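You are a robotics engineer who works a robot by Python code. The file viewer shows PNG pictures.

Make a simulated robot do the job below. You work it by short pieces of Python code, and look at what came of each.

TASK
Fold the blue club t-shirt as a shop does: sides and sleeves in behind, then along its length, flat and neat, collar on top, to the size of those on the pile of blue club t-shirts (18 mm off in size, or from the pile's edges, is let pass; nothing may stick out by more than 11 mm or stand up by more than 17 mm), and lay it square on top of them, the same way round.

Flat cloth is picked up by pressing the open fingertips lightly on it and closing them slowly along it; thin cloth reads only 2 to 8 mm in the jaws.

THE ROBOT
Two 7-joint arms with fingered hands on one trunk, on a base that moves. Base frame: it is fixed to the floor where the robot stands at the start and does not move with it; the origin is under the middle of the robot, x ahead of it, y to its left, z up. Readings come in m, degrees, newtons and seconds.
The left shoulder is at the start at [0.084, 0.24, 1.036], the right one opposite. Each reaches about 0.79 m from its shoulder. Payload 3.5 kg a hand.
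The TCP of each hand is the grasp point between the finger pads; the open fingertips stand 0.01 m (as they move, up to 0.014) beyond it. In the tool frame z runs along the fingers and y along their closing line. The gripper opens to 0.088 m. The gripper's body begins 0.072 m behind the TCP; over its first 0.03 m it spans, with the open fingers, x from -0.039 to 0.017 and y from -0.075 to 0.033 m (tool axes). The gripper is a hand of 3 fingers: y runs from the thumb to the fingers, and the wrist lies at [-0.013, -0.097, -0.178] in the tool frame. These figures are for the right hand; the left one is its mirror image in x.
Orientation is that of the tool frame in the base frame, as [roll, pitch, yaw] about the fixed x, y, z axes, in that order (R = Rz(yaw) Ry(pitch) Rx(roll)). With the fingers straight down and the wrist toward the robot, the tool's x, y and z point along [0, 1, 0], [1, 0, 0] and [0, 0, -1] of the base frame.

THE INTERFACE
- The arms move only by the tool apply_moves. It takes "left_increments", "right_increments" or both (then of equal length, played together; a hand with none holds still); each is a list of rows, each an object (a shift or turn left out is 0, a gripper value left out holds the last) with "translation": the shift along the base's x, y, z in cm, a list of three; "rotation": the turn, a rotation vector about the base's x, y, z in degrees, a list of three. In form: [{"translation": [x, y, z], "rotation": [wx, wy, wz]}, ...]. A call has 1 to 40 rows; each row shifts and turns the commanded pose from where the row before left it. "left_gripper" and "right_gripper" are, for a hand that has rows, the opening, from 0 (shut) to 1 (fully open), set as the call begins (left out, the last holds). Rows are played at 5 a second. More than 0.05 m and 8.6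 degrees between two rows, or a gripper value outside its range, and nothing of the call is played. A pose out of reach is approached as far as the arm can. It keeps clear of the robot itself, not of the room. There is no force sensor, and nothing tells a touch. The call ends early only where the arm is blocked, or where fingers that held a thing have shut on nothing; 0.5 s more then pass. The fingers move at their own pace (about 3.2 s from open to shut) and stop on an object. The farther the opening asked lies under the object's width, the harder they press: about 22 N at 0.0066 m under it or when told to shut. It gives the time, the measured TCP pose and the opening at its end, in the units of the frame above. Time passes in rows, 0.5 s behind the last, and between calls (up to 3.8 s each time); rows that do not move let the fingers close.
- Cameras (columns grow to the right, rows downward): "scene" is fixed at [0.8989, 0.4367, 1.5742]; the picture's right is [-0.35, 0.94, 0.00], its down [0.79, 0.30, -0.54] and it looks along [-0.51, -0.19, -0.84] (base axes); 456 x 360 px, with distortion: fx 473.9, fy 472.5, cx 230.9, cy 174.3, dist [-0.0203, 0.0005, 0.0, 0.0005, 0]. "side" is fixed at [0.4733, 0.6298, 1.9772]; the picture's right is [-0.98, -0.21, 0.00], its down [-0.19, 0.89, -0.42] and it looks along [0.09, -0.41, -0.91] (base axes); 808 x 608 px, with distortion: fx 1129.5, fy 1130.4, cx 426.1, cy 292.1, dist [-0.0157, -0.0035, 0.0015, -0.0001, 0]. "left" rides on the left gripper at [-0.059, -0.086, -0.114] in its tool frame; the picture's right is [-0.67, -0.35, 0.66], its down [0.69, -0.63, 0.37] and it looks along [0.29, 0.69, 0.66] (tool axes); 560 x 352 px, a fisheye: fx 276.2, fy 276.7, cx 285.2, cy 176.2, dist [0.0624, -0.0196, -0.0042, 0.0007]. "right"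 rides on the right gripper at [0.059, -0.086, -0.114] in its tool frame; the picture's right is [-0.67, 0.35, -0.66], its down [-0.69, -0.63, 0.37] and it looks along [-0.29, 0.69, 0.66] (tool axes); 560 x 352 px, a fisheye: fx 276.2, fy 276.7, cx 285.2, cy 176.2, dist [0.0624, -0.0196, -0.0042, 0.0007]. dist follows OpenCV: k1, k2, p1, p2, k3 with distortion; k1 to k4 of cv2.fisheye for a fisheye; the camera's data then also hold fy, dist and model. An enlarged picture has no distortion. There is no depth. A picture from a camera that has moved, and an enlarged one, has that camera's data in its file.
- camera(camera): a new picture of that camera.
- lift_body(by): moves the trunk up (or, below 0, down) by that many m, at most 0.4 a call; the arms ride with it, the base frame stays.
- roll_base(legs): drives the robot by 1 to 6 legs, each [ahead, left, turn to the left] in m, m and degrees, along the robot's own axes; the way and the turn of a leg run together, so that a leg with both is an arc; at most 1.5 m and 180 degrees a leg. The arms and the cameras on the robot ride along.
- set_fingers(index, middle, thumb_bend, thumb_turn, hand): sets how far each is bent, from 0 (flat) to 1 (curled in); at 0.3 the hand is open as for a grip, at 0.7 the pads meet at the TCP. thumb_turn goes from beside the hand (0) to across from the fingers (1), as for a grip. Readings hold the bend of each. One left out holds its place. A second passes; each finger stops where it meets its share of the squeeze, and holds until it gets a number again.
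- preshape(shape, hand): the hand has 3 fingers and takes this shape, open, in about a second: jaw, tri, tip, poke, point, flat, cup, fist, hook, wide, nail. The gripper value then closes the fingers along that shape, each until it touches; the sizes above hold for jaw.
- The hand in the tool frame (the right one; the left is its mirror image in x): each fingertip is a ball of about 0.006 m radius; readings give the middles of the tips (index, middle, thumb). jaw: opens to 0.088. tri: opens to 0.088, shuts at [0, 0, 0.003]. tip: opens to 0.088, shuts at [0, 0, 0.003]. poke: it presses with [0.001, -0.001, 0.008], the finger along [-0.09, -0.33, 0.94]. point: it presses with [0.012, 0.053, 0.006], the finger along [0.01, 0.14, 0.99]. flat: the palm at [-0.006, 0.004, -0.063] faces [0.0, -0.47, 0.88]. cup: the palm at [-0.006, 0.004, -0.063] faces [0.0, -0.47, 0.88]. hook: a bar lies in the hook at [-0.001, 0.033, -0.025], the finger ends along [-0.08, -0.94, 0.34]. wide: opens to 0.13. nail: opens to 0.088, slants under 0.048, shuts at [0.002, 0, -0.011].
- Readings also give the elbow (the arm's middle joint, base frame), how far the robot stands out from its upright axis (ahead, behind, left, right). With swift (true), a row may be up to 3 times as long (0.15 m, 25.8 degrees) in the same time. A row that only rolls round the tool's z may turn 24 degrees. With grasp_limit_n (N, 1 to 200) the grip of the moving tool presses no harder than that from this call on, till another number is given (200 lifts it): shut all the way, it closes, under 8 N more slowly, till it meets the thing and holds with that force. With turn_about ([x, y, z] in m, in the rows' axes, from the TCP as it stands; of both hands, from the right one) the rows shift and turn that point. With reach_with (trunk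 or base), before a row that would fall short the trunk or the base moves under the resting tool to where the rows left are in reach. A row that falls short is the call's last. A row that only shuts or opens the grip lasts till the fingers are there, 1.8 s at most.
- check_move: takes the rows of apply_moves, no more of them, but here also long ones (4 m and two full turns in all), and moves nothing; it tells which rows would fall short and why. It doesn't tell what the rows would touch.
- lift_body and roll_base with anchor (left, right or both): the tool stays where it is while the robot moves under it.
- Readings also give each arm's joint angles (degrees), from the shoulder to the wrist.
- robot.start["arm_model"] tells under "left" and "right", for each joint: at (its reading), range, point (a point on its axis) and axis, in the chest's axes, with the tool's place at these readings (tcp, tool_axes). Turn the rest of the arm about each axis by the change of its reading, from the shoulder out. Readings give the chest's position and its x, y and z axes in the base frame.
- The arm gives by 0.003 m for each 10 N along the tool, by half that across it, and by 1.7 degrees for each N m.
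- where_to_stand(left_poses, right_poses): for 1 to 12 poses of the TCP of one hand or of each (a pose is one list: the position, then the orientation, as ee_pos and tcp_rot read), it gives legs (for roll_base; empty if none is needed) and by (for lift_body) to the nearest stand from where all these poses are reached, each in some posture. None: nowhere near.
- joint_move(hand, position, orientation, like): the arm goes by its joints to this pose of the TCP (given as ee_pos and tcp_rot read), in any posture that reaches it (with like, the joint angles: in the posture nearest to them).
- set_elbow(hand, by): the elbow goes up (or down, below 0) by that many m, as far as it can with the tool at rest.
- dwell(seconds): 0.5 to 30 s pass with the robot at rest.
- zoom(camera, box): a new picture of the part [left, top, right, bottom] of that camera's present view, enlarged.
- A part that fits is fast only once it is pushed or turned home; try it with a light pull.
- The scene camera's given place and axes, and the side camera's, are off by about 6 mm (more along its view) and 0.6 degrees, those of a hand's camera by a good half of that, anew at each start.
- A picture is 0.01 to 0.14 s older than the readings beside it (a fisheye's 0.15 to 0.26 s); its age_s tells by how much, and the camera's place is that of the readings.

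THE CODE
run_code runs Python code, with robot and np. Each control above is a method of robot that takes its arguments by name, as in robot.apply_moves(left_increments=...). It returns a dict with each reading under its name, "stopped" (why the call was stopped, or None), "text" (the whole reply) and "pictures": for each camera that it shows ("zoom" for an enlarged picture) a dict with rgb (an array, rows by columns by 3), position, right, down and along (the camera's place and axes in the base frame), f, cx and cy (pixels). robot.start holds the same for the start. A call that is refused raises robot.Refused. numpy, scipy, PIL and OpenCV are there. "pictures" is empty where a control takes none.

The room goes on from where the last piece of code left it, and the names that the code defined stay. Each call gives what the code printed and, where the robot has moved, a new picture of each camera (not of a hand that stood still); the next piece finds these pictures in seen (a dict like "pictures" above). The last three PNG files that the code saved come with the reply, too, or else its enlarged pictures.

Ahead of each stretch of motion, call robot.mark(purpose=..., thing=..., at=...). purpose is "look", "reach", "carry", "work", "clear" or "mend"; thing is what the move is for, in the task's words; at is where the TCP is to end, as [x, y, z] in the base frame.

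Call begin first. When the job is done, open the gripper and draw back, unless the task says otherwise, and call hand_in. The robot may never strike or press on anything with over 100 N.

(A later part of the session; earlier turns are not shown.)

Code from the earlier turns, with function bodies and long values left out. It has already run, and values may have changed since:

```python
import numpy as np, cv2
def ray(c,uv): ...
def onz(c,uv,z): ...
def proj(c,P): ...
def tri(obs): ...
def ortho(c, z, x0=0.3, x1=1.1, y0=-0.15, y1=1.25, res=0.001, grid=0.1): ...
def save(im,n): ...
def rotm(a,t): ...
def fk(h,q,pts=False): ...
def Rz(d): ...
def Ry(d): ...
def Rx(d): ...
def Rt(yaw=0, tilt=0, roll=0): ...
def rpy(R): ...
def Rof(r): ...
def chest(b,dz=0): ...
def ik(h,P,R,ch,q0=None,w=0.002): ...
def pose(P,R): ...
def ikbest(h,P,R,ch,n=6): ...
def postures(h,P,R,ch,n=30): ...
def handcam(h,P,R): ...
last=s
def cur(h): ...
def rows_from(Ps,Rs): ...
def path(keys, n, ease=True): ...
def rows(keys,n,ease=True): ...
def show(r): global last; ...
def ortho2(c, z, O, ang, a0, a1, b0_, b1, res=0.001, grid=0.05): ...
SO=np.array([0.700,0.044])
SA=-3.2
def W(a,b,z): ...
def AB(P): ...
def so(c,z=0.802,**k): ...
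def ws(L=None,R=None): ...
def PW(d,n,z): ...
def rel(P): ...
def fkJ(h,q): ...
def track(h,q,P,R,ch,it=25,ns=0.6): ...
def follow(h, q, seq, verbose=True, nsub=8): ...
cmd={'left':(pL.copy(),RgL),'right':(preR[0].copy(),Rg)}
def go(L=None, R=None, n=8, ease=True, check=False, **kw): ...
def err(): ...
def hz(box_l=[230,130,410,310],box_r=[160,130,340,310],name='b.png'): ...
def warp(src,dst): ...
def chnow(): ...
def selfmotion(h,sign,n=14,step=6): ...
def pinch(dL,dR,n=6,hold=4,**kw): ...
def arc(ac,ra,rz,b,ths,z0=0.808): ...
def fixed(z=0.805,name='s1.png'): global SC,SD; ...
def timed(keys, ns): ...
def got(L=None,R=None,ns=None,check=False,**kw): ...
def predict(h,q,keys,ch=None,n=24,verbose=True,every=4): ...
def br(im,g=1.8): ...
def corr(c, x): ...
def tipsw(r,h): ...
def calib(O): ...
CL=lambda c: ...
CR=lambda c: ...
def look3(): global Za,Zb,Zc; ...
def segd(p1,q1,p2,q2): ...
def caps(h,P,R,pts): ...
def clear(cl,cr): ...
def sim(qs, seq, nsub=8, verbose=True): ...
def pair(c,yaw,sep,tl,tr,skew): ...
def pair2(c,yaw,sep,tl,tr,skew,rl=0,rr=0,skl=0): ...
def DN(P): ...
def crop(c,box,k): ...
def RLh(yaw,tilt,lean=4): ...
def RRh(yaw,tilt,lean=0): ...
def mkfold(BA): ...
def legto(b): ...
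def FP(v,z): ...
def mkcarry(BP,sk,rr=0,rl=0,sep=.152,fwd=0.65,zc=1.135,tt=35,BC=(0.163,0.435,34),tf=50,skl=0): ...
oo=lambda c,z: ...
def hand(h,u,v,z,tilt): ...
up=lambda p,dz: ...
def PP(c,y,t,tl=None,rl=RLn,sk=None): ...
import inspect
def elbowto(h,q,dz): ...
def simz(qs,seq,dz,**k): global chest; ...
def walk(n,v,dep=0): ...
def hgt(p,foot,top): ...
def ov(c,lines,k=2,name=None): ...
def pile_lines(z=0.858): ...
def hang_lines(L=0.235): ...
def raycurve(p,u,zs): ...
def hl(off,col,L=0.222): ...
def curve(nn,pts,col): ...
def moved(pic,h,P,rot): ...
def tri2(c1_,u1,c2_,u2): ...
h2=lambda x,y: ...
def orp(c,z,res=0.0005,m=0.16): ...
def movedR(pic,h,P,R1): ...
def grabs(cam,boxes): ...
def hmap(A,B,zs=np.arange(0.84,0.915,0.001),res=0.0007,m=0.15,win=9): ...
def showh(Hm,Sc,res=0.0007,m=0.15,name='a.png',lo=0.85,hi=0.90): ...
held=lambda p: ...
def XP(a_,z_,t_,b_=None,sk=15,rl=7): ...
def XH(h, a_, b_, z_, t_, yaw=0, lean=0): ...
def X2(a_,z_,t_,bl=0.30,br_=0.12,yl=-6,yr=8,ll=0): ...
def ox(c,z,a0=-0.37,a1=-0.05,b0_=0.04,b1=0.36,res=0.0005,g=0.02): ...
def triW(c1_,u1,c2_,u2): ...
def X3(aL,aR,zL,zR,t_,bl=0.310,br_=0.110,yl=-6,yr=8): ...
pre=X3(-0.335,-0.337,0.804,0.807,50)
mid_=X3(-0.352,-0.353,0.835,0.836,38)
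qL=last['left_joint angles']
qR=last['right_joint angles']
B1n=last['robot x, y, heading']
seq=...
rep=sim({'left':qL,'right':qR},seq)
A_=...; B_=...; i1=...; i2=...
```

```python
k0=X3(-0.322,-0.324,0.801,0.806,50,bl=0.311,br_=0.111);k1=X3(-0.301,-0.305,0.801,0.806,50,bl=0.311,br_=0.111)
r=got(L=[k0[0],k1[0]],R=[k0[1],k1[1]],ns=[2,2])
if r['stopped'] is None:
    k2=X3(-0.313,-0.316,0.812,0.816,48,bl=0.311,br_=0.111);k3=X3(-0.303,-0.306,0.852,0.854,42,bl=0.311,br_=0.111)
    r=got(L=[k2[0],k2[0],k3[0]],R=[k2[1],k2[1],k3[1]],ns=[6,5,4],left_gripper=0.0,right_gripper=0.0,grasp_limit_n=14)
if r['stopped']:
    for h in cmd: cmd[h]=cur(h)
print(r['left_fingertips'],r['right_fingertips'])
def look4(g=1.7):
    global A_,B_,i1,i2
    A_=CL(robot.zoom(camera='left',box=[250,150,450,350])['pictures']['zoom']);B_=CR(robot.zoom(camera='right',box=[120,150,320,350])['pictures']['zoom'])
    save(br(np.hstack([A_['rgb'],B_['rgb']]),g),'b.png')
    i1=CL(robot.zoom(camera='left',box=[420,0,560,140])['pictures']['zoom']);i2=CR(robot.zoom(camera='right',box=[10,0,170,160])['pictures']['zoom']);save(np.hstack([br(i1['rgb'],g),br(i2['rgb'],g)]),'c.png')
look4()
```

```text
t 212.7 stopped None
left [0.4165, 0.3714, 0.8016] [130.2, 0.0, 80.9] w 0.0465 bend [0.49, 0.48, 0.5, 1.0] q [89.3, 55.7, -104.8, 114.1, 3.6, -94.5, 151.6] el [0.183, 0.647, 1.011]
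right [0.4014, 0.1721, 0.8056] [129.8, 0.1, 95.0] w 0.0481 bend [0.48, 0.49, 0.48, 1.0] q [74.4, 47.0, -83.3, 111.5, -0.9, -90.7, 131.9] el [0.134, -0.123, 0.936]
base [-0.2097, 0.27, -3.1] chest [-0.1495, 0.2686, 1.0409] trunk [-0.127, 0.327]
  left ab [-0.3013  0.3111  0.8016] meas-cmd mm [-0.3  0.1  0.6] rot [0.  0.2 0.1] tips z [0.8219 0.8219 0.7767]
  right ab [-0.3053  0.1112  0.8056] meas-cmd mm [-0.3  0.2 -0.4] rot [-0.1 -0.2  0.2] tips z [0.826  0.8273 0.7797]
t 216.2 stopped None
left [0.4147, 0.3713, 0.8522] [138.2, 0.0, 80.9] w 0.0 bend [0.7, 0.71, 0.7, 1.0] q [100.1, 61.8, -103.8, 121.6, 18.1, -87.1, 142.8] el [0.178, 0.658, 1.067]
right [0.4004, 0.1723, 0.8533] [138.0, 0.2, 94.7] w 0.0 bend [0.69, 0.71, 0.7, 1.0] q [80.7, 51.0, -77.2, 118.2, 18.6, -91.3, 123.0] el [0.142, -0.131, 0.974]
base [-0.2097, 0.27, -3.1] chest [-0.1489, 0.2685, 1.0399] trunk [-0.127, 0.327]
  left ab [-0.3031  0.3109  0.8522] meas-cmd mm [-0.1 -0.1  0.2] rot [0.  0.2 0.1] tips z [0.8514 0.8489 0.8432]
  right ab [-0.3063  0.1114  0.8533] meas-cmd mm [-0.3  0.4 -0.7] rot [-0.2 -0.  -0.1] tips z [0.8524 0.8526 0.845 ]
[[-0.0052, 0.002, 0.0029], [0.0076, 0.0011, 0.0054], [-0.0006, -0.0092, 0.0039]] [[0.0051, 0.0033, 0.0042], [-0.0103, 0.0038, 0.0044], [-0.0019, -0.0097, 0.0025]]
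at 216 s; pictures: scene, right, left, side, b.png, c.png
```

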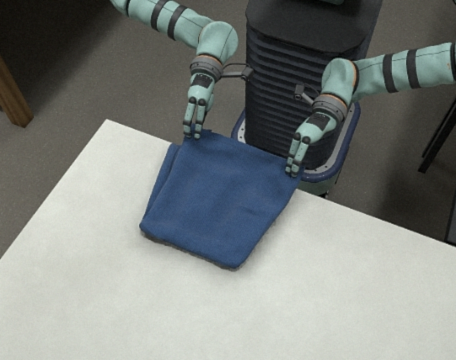

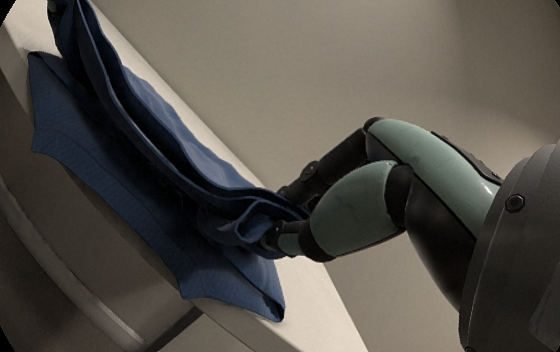

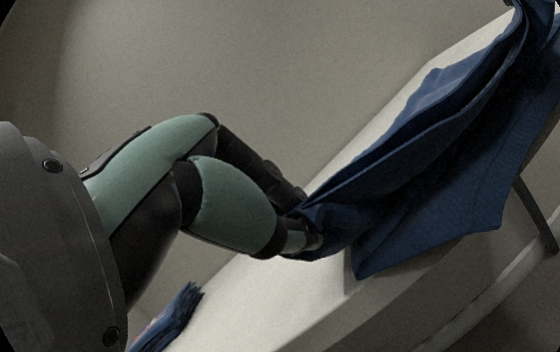

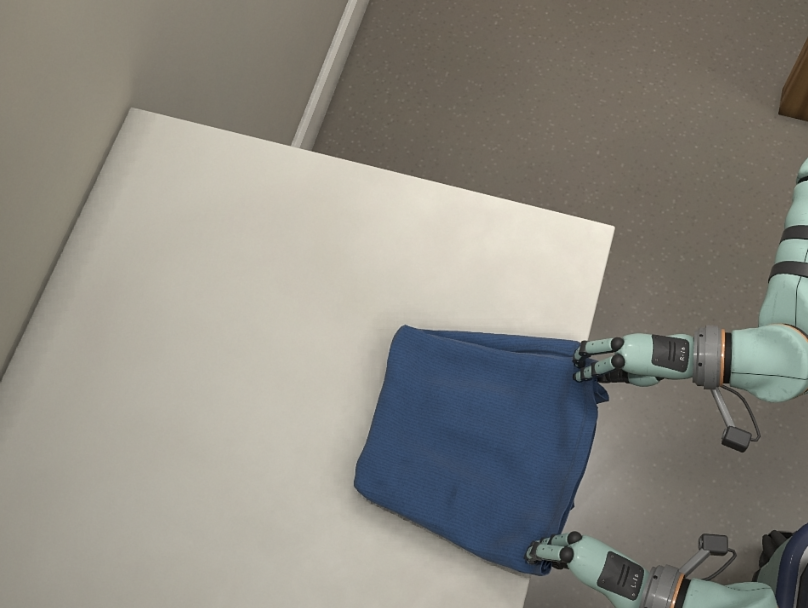

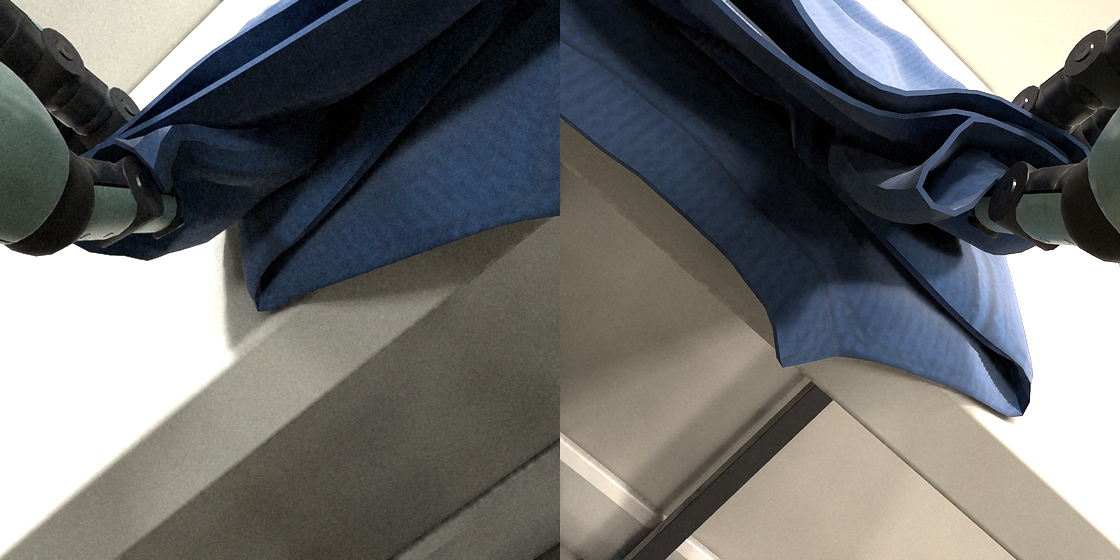

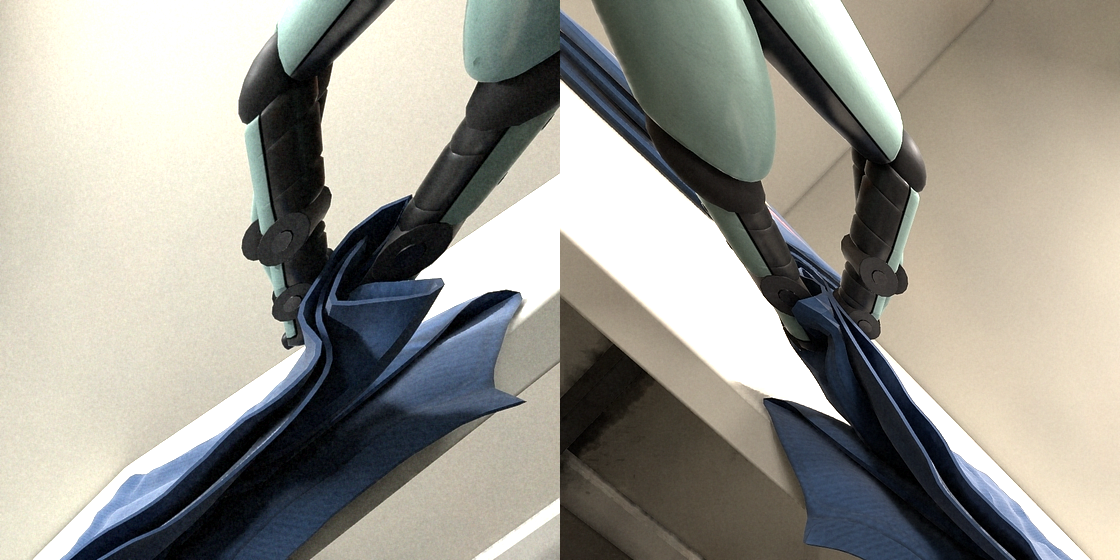

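```python
B2=(0.116,0.254,SA)
def X4(a_,z_,t_,db=0.0): return X3(a_,a_,z_,z_,t_,bl=0.311+db,br_=0.112+db)
ka=[X4(-0.285,0.905,27),X4(-0.255,0.958,10)];kb=[X4(0.105,0.895,-4,0.002),X4(0.130,0.848,-11,0.003),X4(0.138,0.824,-14,0.003)]
qL=last['left_joint angles'];qR=last['right_joint angles']
seq=[('now',cmd['left'],cmd['right'],B1n,0)]+[('a',*k_,B1n,0) for k_ in ka]+[('roll',None,None,B2,1)]+[('b',*k_,B2,0) for k_ in kb]+[('sweep',*X4(0.18,0.83,4),B2,0)]
rep=sim({'left':qL,'right':qR},seq);print(AB(rep[3][3]['left'][0]),AB(rep[3][3]['right'][0]))
if all(i[h]['e']<6 and i[h]['m']>6 for _,i,_,_ in rep for h in i):
    robot.mark(purpose='mend',thing='open the length fold of the blue club t-shirt',at=W(0.138,0.214,0.824).tolist())
    r=go(L=[k_[0] for k_ in ka],R=[k_[1] for k_ in ka],n=8)
    if r['stopped'] is None:
        r=robot.roll_base(legs=[legto(B2)]);show(r)
        for h in cmd: cmd[h]=cur(h)
        print(AB(cmd['left'][0]),AB(cmd['right'][0]));fixed(0.808)
```

```text
now       gap 66 l [100, 61, -104, 120, 17, -86, 143] e0 m24 el[0.18, 0.66, 1.07] zmin1.07 | r [80, 51, -78, 117, 18, -90, 123] e0 m27 el[0.14, -0.13, 0.98] zmin0.98
a         gap 62 l [116, 64, -104, 116, 43, -68, 123] e0 m24 el[0.17, 0.65, 1.14] zmin1.08 | r [93, 54, -73, 112, 48, -84, 109] e0 m27 el[0.16, -0.12, 1.04] zmin0.98
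a         gap 56 l [128, 60, -107, 97, 85, -56, 87] e0 m30 el[0.17, 0.62, 1.19] zmin1.14 | r [105, 50, -71, 93, 81, -83, 88] e0 m34 el[0.17, -0.09, 1.09] zmin1.05
roll      gap 56 l [128, 60, -107, 97, 85, -56, 87] e0 m40 el[0.49, 0.6, 1.19] zmin1.19 | r [105, 50, -71, 93, 81, -83, 88] e0 m51 el[0.5, -0.11, 1.09] zmin1.09
b         gap 49 l [120, 49, -105, 74, 106, -58, 64] e0 m40 el[0.53, 0.56, 1.14] zmin1.14 | r [103, 39, -71, 68, 92, -82, 71] e0 m54 el[0.52, -0.06, 1.06] zmin1.06
b         gap 45 l [112, 39, -101, 53, 117, -64, 50] e0 m42 el[0.55, 0.52, 1.09] zmin1.09 | r [102, 28, -70, 45, 96, -81, 56] e0 m43 el[0.53, -0.01, 1.04] zmin1.04
b         gap 43 l [108, 33, -99, 41, 121, -67, 44] e0 m39 el[0.55, 0.49, 1.07] zmin1.07 | r [102, 20, -69, 29, 98, -80, 46] e0 m27 el[0.53, 0.03, 1.03] zmin1.03
sweep     gap 45 l [109, 36, -106, 50, 100, -43, 53] e0 m41 el[0.55, 0.51, 1.08] zmin1.07 | r [99, 28, -74, 44, 80, -59, 54] e0 m30 el[0.52, -0.01, 1.02] zmin1.02
[[0.0713 0.3121 0.958 ]] [[0.0709 0.1131 0.958 ]]
t 218.5 stopped None
left [0.4628, 0.3683, 0.9592] [169.8, 0.2, 80.7] w 0.0 bend [0.7, 0.71, 0.7, 1.0] q [129.0, 61.1, -106.9, 97.8, 84.6, -56.8, 87.0] el [0.162, 0.622, 1.187]
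right [0.4516, 0.1703, 0.9578] [169.9, -0.1, 95.0] w 0.0 bend [0.7, 0.71, 0.7, 1.0] q [106.1, 51.0, -71.0, 93.5, 81.1, -83.3, 88.3] el [0.168, -0.095, 1.095]
base [-0.2097, 0.27, -3.1] chest [-0.1485, 0.2687, 1.04] trunk [-0.127, 0.327]
  left ab [-0.2549  0.3106  0.9592] meas-cmd mm [ 0.  -0.4  1.2] rot [-0.2 -0.2 -0.1] tips z [0.9567 0.9541 0.9536]
  right ab [-0.2551  0.1122  0.9578] meas-cmd mm [-0.   0.2 -0.2] rot [ 0.1 -0.1  0.2] tips z [0.9543 0.9552 0.9536]
t 221.3 stopped None
left [0.7834, 0.353, 0.9605] [169.7, 0.1, 80.6] w 0.0 bend [0.7, 0.71, 0.7, 1.0] q [129.0, 61.3, -106.9, 98.0, 84.4, -56.8, 87.2] el [0.484, 0.607, 1.187]
right [0.7717, 0.154, 0.9594] [169.7, 0.0, 94.9] w 0.0 bend [0.7, 0.71, 0.7, 1.0] q [106.1, 51.1, -71.0, 93.8, 81.0, -83.4, 88.5] el [0.489, -0.112, 1.095]
base [0.1133, 0.2572, -3.2] chest [0.1722, 0.2535, 1.0403] trunk [-0.127, 0.328]
[[0.066  0.3132 0.9605]] [[0.0654 0.1138 0.9594]]
at 222 s; pictures: scene, right, left, side, s1.png
```

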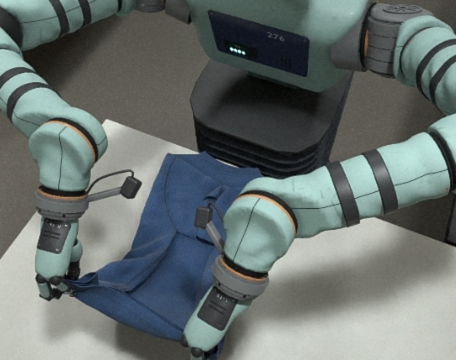

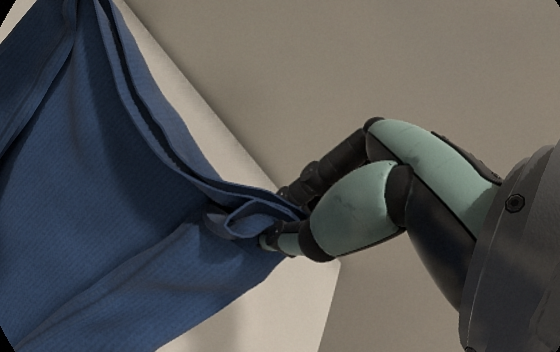

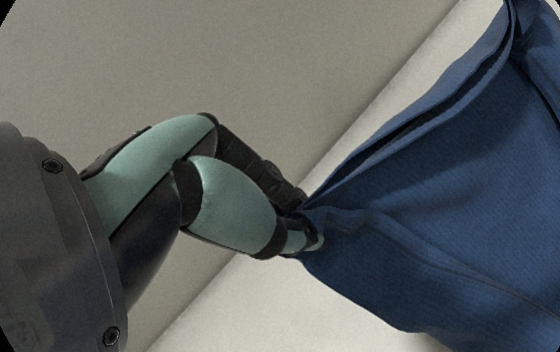

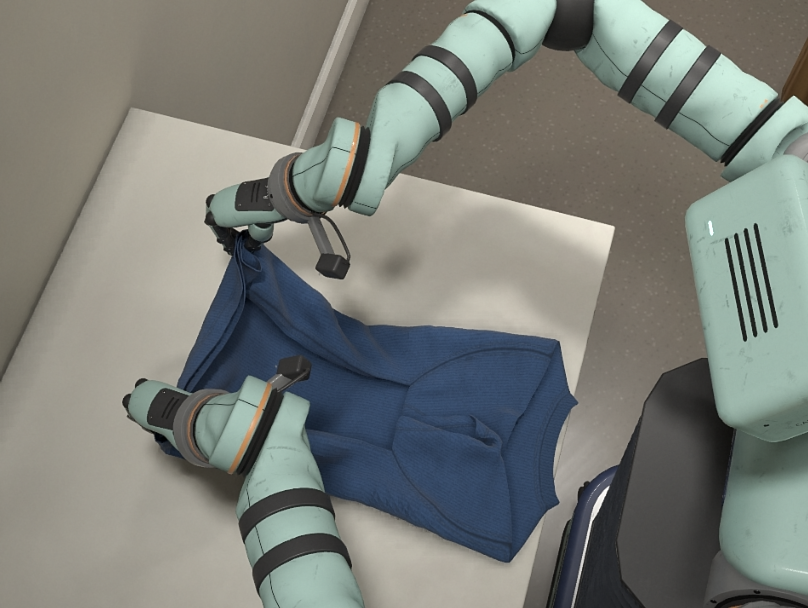

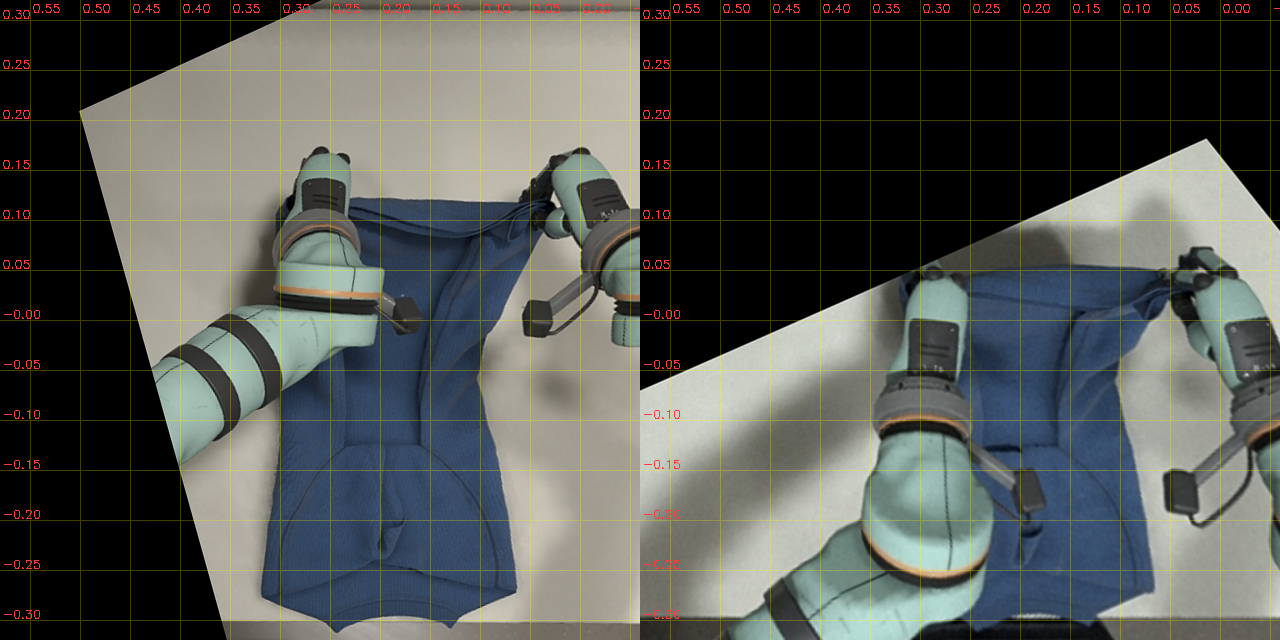

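```python
B2n=last['robot x, y, heading']
kb=[X4(0.118,0.893,-2,0.002),X4(0.144,0.847,-7,0.003),X4(0.151,0.823,-8,0.003)]
kc=[X4(0.160,0.824,-5,0.003),X4(0.192,0.826,8,0.003),X4(0.198,0.85,13,0.003),X4(0.14,0.93,5,0.003)]
qL=last['left_joint angles'];qR=last['right_joint angles']
rep=sim({'left':qL,'right':qR},[('now',cmd['left'],cmd['right'],B2n,0)]+[('b',*k_,B2n,0) for k_ in kb+kc])
if all(i[h]['e']<6 and i[h]['m']>10 for _,i,_,_ in rep for h in i):
    r=go(L=[k_[0] for k_ in kb],R=[k_[1] for k_ in kb],n=9)
    if r['stopped'] is None:
        r=got(L=[k_[0] for k_ in kc],R=[k_[1] for k_ in kc],ns=[5,4,2,5],left_gripper=0.42,right_gripper=0.42)
    fixed(0.808)
```

```text
now       gap 57 l [128, 60, -107, 97, 84, -57, 87] e0 m40 el[0.49, 0.61, 1.19] zmin1.19 | r [105, 51, -71, 94, 81, -83, 88] e0 m50 el[0.49, -0.11, 1.09] zmin1.09
b         gap 50 l [118, 47, -104, 70, 105, -57, 63] e0 m40 el[0.53, 0.55, 1.13] zmin1.13 | r [103, 38, -72, 65, 90, -79, 68] e0 m53 el[0.51, -0.05, 1.06] zmin1.06
b         gap 47 l [111, 37, -101, 51, 113, -60, 49] e0 m43 el[0.54, 0.51, 1.09] zmin1.09 | r [101, 28, -70, 43, 92, -75, 54] e0 m41 el[0.52, -0.0, 1.04] zmin1.04
b         gap 47 l [108, 33, -100, 43, 114, -59, 45] e0 m41 el[0.55, 0.5, 1.07] zmin1.07 | r [100, 23, -70, 34, 92, -73, 48] e0 m32 el[0.52, 0.02, 1.03] zmin1.03
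b         gap 47 l [108, 34, -100, 44, 111, -56, 46] e0 m41 el[0.55, 0.5, 1.07] zmin1.07 | r [100, 24, -71, 35, 90, -69, 48] e0 m33 el[0.52, 0.02, 1.02] zmin1.02
b         gap 49 l [108, 35, -106, 48, 95, -39, 54] e0 m41 el[0.55, 0.51, 1.07] zmin1.07 | r [98, 26, -75, 41, 76, -53, 53] e0 m34 el[0.52, 0.0, 1.02] zmin1.02
b         gap 55 l [111, 37, -109, 53, 86, -35, 63] e0 m38 el[0.55, 0.52, 1.08] zmin1.07 | r [99, 30, -76, 47, 70, -51, 59] e0 m40 el[0.52, -0.02, 1.03] zmin1.02
b         gap 53 l [122, 47, -107, 69, 101, -51, 63] e0 m38 el[0.52, 0.55, 1.15] zmin1.09 | r [106, 39, -73, 64, 86, -73, 67] e0 m48 el[0.51, -0.05, 1.08] zmin1.03
t 225.0 stopped None
left [0.8708, 0.3486, 0.8212] [-172.1, 0.1, 80.6] w 0.0 bend [0.7, 0.71, 0.7, 1.0] q [107.6, 35.2, -97.9, 45.5, 112.3, -59.9, 46.2] el [0.546, 0.504, 1.067]
right [0.8593, 0.1497, 0.8216] [-171.9, -0.3, 94.8] w 0.0 bend [0.7, 0.71, 0.7, 1.0] q [100.4, 23.3, -68.6, 35.6, 91.2, -73.5, 48.7] el [0.521, 0.014, 1.025]
base [0.1132, 0.2573, -3.2] chest [0.1744, 0.2532, 1.04] trunk [-0.127, 0.328]
  left ab [0.1535 0.3137 0.8212] meas-cmd mm [ 2.5 -0.5 -1.8] rot [-0.1 -0.1 -0.2] tips z [0.8181 0.8157 0.8189]
  right ab [0.1532 0.1144 0.8216] meas-cmd mm [ 2.1 -0.7 -1.4] rot [0.3 0.1 0. ] tips z [0.817  0.8181 0.8206]
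t 229.6 stopped None
left [0.8598, 0.3493, 0.9279] [175.2, 0.1, 80.8] w 0.0369 bend [0.53, 0.53, 0.52, 1.0] q [123.0, 48.3, -107.7, 70.0, 101.3, -51.3, 63.3] el [0.52, 0.551, 1.154]
right [0.8482, 0.1512, 0.9284] [175.0, 0.1, 94.7] w 0.0361 bend [0.53, 0.53, 0.53, 1.0] q [106.3, 39.0, -71.9, 64.9, 85.1, -74.8, 68.0] el [0.512, -0.055, 1.077]
base [0.1132, 0.2573, -3.2] chest [0.1748, 0.2532, 1.0389] trunk [-0.127, 0.328]
  left ab [0.1425 0.3137 0.9279] meas-cmd mm [ 2.5 -0.4 -2.1] rot [-0.1  0.2 -0. ] tips z [0.9264 0.9273 0.9243]
  right ab [0.142  0.1153 0.9284] meas-cmd mm [ 2.   0.2 -1.6] rot [-0.1 -0.  -0.1] tips z [0.9268 0.9264 0.9233]
at 230 s; pictures: scene, right, left, side, s1.png
```

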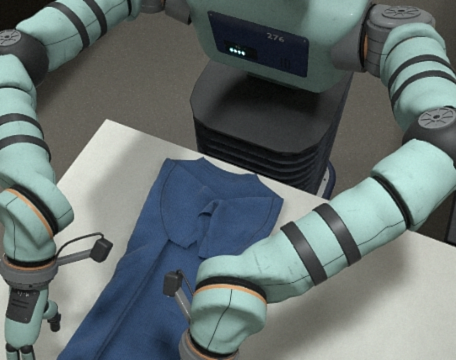

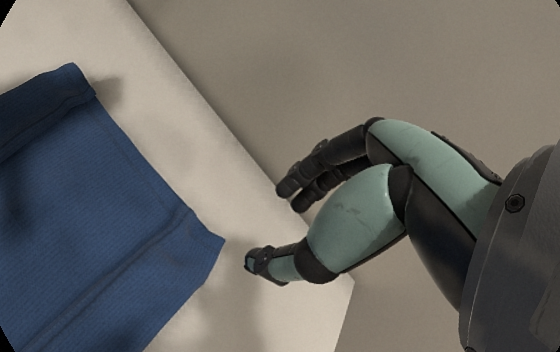

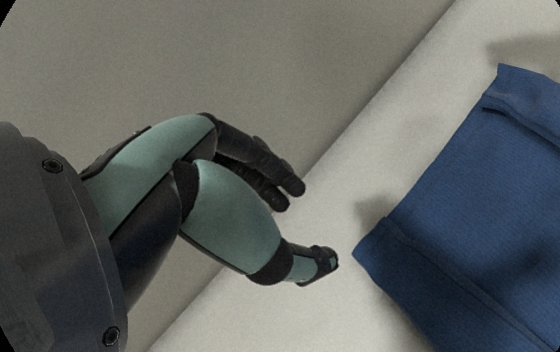

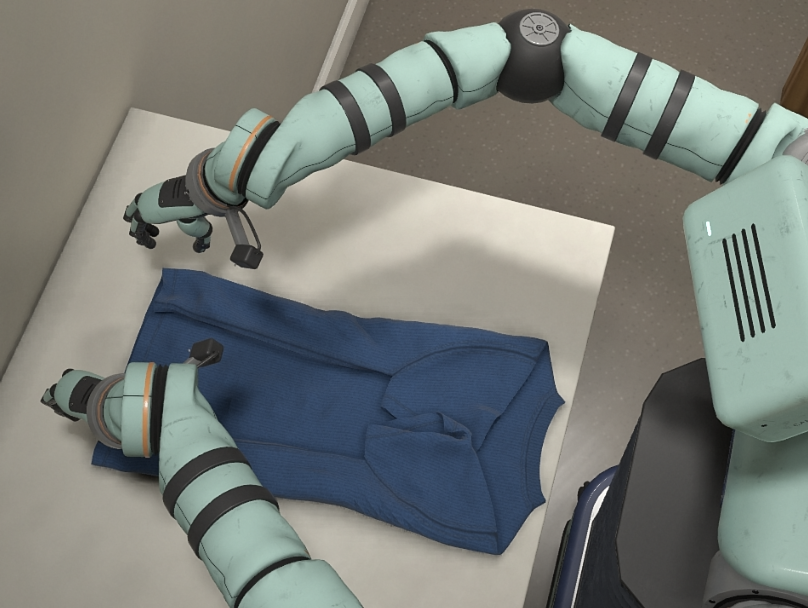

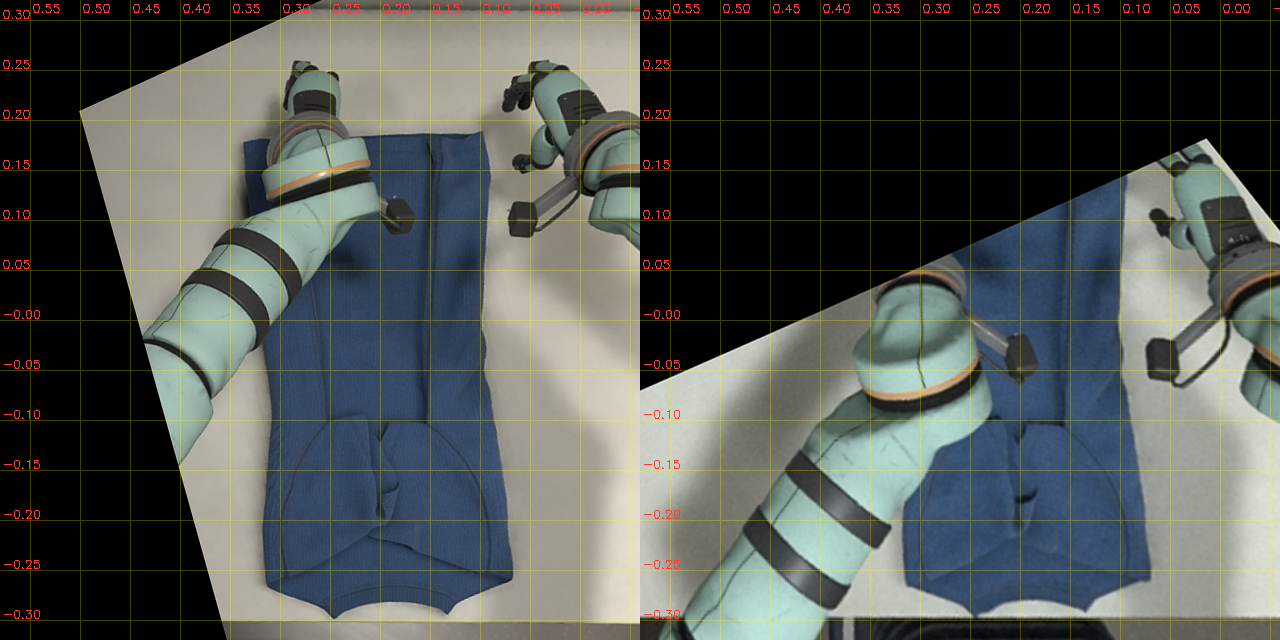

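```python
Za=robot.zoom(camera='side',box=[330,320,590,570])['pictures']['zoom'];save(br(Za['rgb'],1.9),'a.png')
Zb=robot.zoom(camera='scene',box=[130,145,290,275])['pictures']['zoom'];save(cv2.resize(br(Zb['rgb'],1.9),None,fx=2,fy=2,interpolation=cv2.INTER_CUBIC),'b.png')
A_=CL(robot.zoom(camera='left',box=[330,40,560,300])['pictures']['zoom']);B_=CR(robot.zoom(camera='right',box=[0,40,260,300])['pictures']['zoom'])
save(cv2.resize(br(np.hstack([A_['rgb'],B_['rgb']]),2.0),None,fx=1.5,fy=1.5,interpolation=cv2.INTER_CUBIC),'c.png');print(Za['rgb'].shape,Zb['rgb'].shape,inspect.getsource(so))
```

```text
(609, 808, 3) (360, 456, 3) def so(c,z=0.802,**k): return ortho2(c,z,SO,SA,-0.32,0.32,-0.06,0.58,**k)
at 230 s; pictures: a.png, b.png, c.png
```

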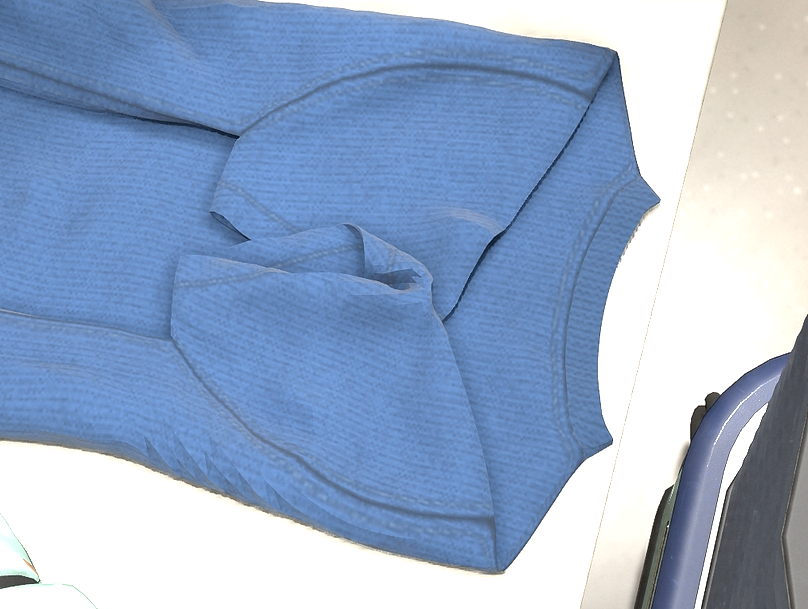

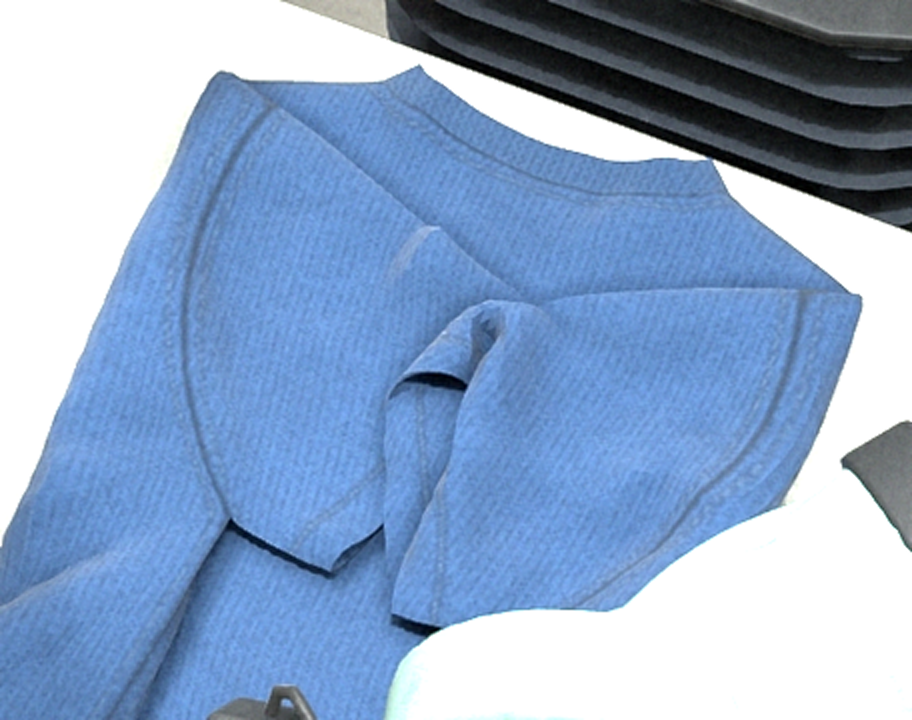

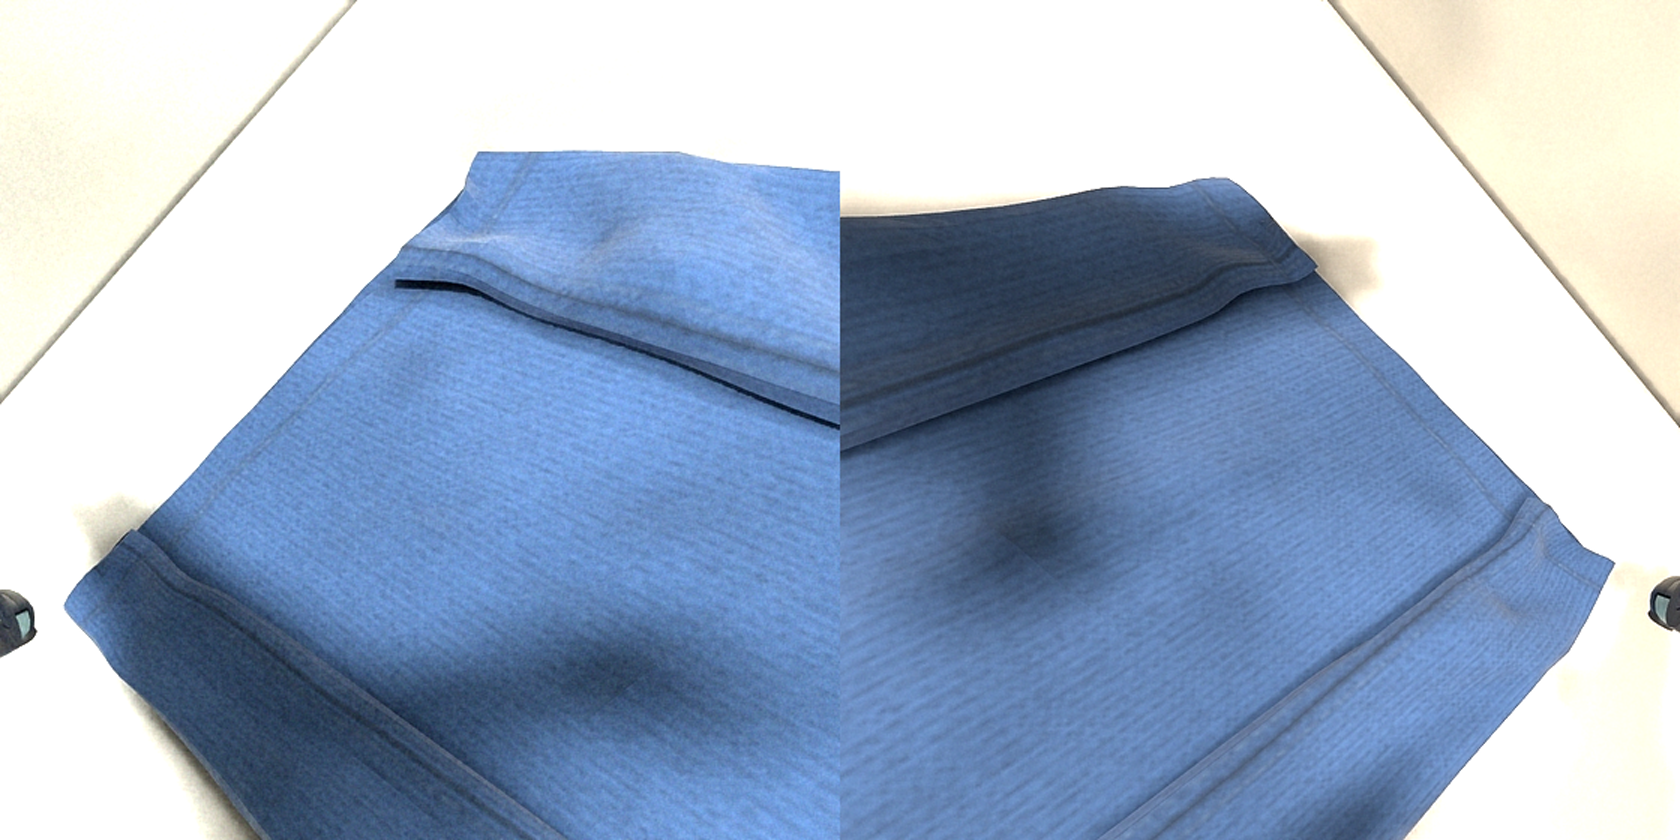

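```python
for nm,u1,u2 in [('R flap corner',(397,282),(1527,497)),('L flap corner',(130,530),(1318,267)),('R hem corner',(478,152),(1614,563)),('L hem corner',(65,605),(1225,178))]:
    print(nm,triW(A_,[u1[0]/1.5,u1[1]/1.5],B_,[(u2[0]-840)/1.5,u2[1]/1.5]))
for nm,u1,u2 in [('R shoulder',(615,50),(222,73)),('L shoulder',(503,571),(860,296)),('R collar',(660,203),(421,66)),('L collar',(612,443),(711,161)),('R cuff low',(212,213),(333,570)),('L cuff low',(178,256),(392,613)),('bump top',(425,270),(488,302)),('cuff arch',(358,225),(405,378)),('R bump',(503,232),(435,227)),('R armpit',(240,137),(230,520))]:
    print(nm,triW(Za,u1,Zb,h2(*u2)))
qL=last['left_joint angles'];qR=last['right_joint angles'];B2n=last['robot x, y, heading']
for bx in (0.113,0.0):
    Bs=(bx,0.26,SA);print('base',bx)
    Rw=XH('right',-0.17,0.06,0.90,0,40)
    seq=[('now',cmd['left'],cmd['right'],B2n,0),('roll',None,None,Bs,1),('over',XH('left',-0.185,0.205,0.88,-5,-65),Rw,Bs,0),('pinch',XH('left',-0.187,0.198,0.822,-8,-65),Rw,Bs,0),('out',XH('left',-0.19,0.385,0.91,0,-65),XH('right',-0.19,0.215,0.87,-5,55),Bs,0),
      ('rpinch',XH('left',-0.19,0.385,0.91,0,-65),XH('right',-0.19,0.215,0.813,-8,55),Bs,0),('rlay',XH('left',-0.19,0.385,0.91,0,-65),XH('right',-0.16,0.275,0.82,-8,55),Bs,0),('lay',XH('left',-0.168,0.15,0.83,-10,-65),Rw,Bs,0)]
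    sim({'left':qL,'right':qR},seq,nsub=12)
```

```text
R flap corner (array([0.1742, 0.1566, 0.8164]), 3.4)
L flap corner (array([0.182 , 0.2915, 0.81  ]), 1.4)
R hem corner (array([0.1857, 0.1035, 0.8176]), 0.0)
L hem corner (array([0.1763, 0.3349, 0.8136]), 1.6)
R shoulder (array([-0.2587,  0.0713,  0.8103]), 4.8)
L shoulder (array([-0.2665,  0.313 ,  0.8068]), 0.8)
R collar (array([-0.2949,  0.1335,  0.8021]), 2.0)
L collar (array([-0.2988,  0.2457,  0.803 ]), 0.4)
R cuff low (array([-0.1031,  0.1953,  0.8108]), 2.4)
L cuff low (array([-0.0952,  0.2204,  0.8174]), 2.2)
bump top (array([-0.2021,  0.2028,  0.8298]), 4.8)
cuff arch (array([-0.1683,  0.1888,  0.8241]), 4.6)
R bump (array([-0.2303,  0.1699,  0.8122]), 3.2)
R armpit (array([-0.105 ,  0.1574,  0.8111]), 2.6)
base 0.113
now       gap 53 l [122, 47, -108, 69, 101, -51, 63] e0 m39 el[0.52, 0.55, 1.15] zmin1.15 | r [105, 39, -72, 64, 85, -74, 67] e0 m62 el[0.51, -0.05, 1.08] zmin1.08
roll      gap 53 l [122, 47, -108, 69, 101, -51, 63] e0 m39 el[0.52, 0.55, 1.15] zmin1.15 | r [105, 39, -72, 64, 85, -74, 67] e0 m62 el[0.51, -0.05, 1.08] zmin1.08
over      gap 61 l [127, 58, -103, 129, 93, -43, 50] e0 m15 el[0.49, 0.6, 1.18] zmin1.16 | r [94, 82, -67, 142, 90, -69, 70] e0 m2 el[0.38, -0.23, 1.1] zmin1.08
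pinch     gap 74 l [121, 51, -105, 127, 82, -44, 58] e0 m15 el[0.52, 0.57, 1.15] zmin1.15 | r [94, 82, -67, 142, 90, -69, 70] e0 m2 el[0.38, -0.23, 1.1] zmin1.10
out       gap 80 l [126, 101, -108, 137, 123, -46, -2] e0 m6 el[0.34, 0.76, 1.15] zmin1.15 | r [102, 46, -74, 127, 90, -79, 76] e0 m3 el[0.5, -0.09, 1.07] zmin1.07
rpinch    gap 103 l [126, 101, -108, 137, 123, -46, -2] e0 m7 el[0.34, 0.76, 1.15] zmin1.15 | r [96, 43, -78, 124, 83, -78, 75] e0 m17 el[0.51, -0.08, 1.03] zmin1.03
rlay      gap 60 l [126, 101, -108, 137, 123, -46, -2] e0 m7 el[0.34, 0.76, 1.15] zmin1.15 | r [100, 32, -78, 109, 86, -77, 71] e0 m21 el[0.52, -0.02, 1.03] zmin1.03
lay       gap 23 l [126, 41, -106, 116, 93, -42, 53] e0 m7 el[0.53, 0.52, 1.16] zmin1.16 | r [94, 82, -67, 142, 90, -69, 70] e0 m2 el[0.38, -0.23, 1.1] zmin1.04
base 0.0
now       gap 53 l [122, 47, -108, 69, 101, -51, 63] e0 m39 el[0.52, 0.55, 1.15] zmin1.15 | r [105, 39, -72, 64, 85, -74, 67] e0 m62 el[0.51, -0.05, 1.08] zmin1.08
roll      gap 53 l [122, 47, -108, 69, 101, -51, 63] e0 m39 el[0.41, 0.55, 1.15] zmin1.15 | r [105, 39, -72, 64, 85, -74, 67] e0 m62 el[0.4, -0.05, 1.08] zmin1.08
over      gap 61 l [117, 55, -96, 105, 114, -48, 20] e0 m39 el[0.4, 0.59, 1.14] zmin1.14 | r [93, 71, -67, 117, 96, -68, 51] e0 m27 el[0.31, -0.2, 1.07] zmin1.07
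pinch     gap 74 l [114, 49, -100, 102, 107, -45, 23] e0 m40 el[0.42, 0.57, 1.12] zmin1.12 | r [93, 71, -67, 117, 96, -68, 51] e0 m27 el[0.31, -0.2, 1.07] zmin1.07
out       gap 80 l [108, 87, -90, 111, 134, -53, -13] e0 m30 el[0.3, 0.73, 1.13] zmin1.12 | r [100, 43, -72, 102, 96, -73, 50] e0 m28 el[0.39, -0.08, 1.05] zmin1.05
rpinch    gap 103 l [108, 87, -90, 111, 134, -53, -13] e0 m30 el[0.3, 0.73, 1.13] zmin1.13 | r [96, 39, -75, 99, 91, -71, 49] e0 m42 el[0.4, -0.07, 1.02] zmin1.02
rlay      gap 60 l [108, 87, -90, 111, 134, -53, -13] e0 m30 el[0.3, 0.73, 1.13] zmin1.13 | r [99, 27, -74, 82, 94, -71, 44] e0 m46 el[0.41, -0.0, 1.02] zmin1.02
lay       gap 23 l [116, 39, -99, 91, 114, -49, 21] e0 m33 el[0.43, 0.52, 1.12] zmin1.12 | r [93, 71, -67, 117, 96, -68, 51] e0 m27 el[0.31, -0.2, 1.08] zmin1.03
at 230 s; pictures: none, as the robot has not moved
```

```python
Bs=(0.02,0.262,SA)
robot.mark(purpose='mend',thing='left sleeve of the blue club t-shirt',at=W(-0.187,0.198,0.823).tolist())
r=robot.roll_base(legs=[legto(Bs)]);show(r)
for h in cmd: cmd[h]=cur(h)
Rw=XH('right',-0.19,0.055,0.90,-3,45)
r=go(L=[XH('left',-0.07,0.27,0.915,0,-35),XH('left',-0.187,0.199,0.858,-5,-70)],R=[XH('right',-0.07,0.08,0.92,2,25),Rw],n=12,right_gripper=0.36,left_gripper=0.42)
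def tipov(c,h,dz=0,k=2,extra=()):
    im=cv2.resize(br(c['rgb'],1.9),None,fx=k,fy=k,interpolation=cv2.INTER_CUBIC).copy()
    for t_ in tipsw(last,h):
        for d_,col in ((0,(255,0,0)),(dz,(255,255,0))):
            u_=(proj(c,t_+[0,0,d_])[0]+0.5)*k;cv2.circle(im,(int(u_[0]),int(u_[1])),5,col,2)
    for P_ in extra:
        u_=(proj(c,P_)[0]+0.5)*k;cv2.circle(im,(int(u_[0]),int(u_[1])),4,(0,255,0),2)
    return im
def zat(cam,P_,s):
    base=robot.camera(camera=cam)['pictures'][cam];base={'left':CL,'right':CR}.get(cam,lambda x:x)(base);u_=proj(base,P_)[0];H_,W_=base['rgb'].shape[:2]
    x0=int(np.clip(u_[0]-s/2,0,W_-s));y0=int(np.clip(u_[1]-s/2,0,H_-s))
    return {'left':CL,'right':CR}.get(cam,lambda x:x)(robot.zoom(camera=cam,box=[x0,y0,x0+s,y0+s])['pictures']['zoom'])
Pb=W(-0.187,0.198,0.828)
A_=zat('left',Pb,160);B_=zat('right',Pb,140)
save(np.hstack([tipov(A_,'left',-0.035,1.5,[Pb]),tipov(B_,'left',-0.035,1.5,[Pb])]),'c.png')
```

```text
t 231.3 stopped None
left [0.7661, 0.3531, 0.9271] [175.2, 0.0, 80.8] w 0.0369 bend [0.53, 0.53, 0.52, 1.0] q [122.9, 48.2, -107.6, 69.8, 101.4, -51.3, 63.1] el [0.427, 0.554, 1.153]
right [0.7546, 0.155, 0.9275] [175.0, 0.0, 94.7] w 0.0361 bend [0.53, 0.53, 0.53, 1.0] q [106.3, 38.9, -71.9, 64.6, 85.1, -74.7, 67.8] el [0.418, -0.05, 1.077]
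base [0.0193, 0.2592, -3.1] chest [0.0806, 0.2571, 1.0389] trunk [-0.126, 0.329]
t 234.3 stopped None
left [0.5238, 0.2524, 0.8586] [-175.1, 0.2, 16.8] w 0.0369 bend [0.53, 0.53, 0.52, 1.0] q [115.7, 55.4, -95.6, 109.1, 110.5, -46.5, 18.6] el [0.421, 0.596, 1.13]
right [0.5119, 0.1096, 0.9008] [-177.1, -0.2, 131.9] w 0.0331 bend [0.55, 0.55, 0.54, 1.0] q [93.3, 74.4, -64.4, 123.6, 101.5, -70.8, 49.8] el [0.316, -0.212, 1.079]
base [0.0195, 0.2592, -3.1] chest [0.0802, 0.2568, 1.0381] trunk [-0.126, 0.329]
  left ab [-0.1876  0.1982  0.8586] meas-cmd mm [-0.6 -0.7  0.6] rot [-0.2  0.2  0. ] tips z [0.8531 0.854  0.8593]
  right ab [-0.1915  0.055   0.9008] meas-cmd mm [-1.5  0.1  0.8] rot [0.2 0.1 0.1] tips z [0.8963 0.8964 0.8998]
at 234 s; pictures: scene, right, left, side, c.png
```

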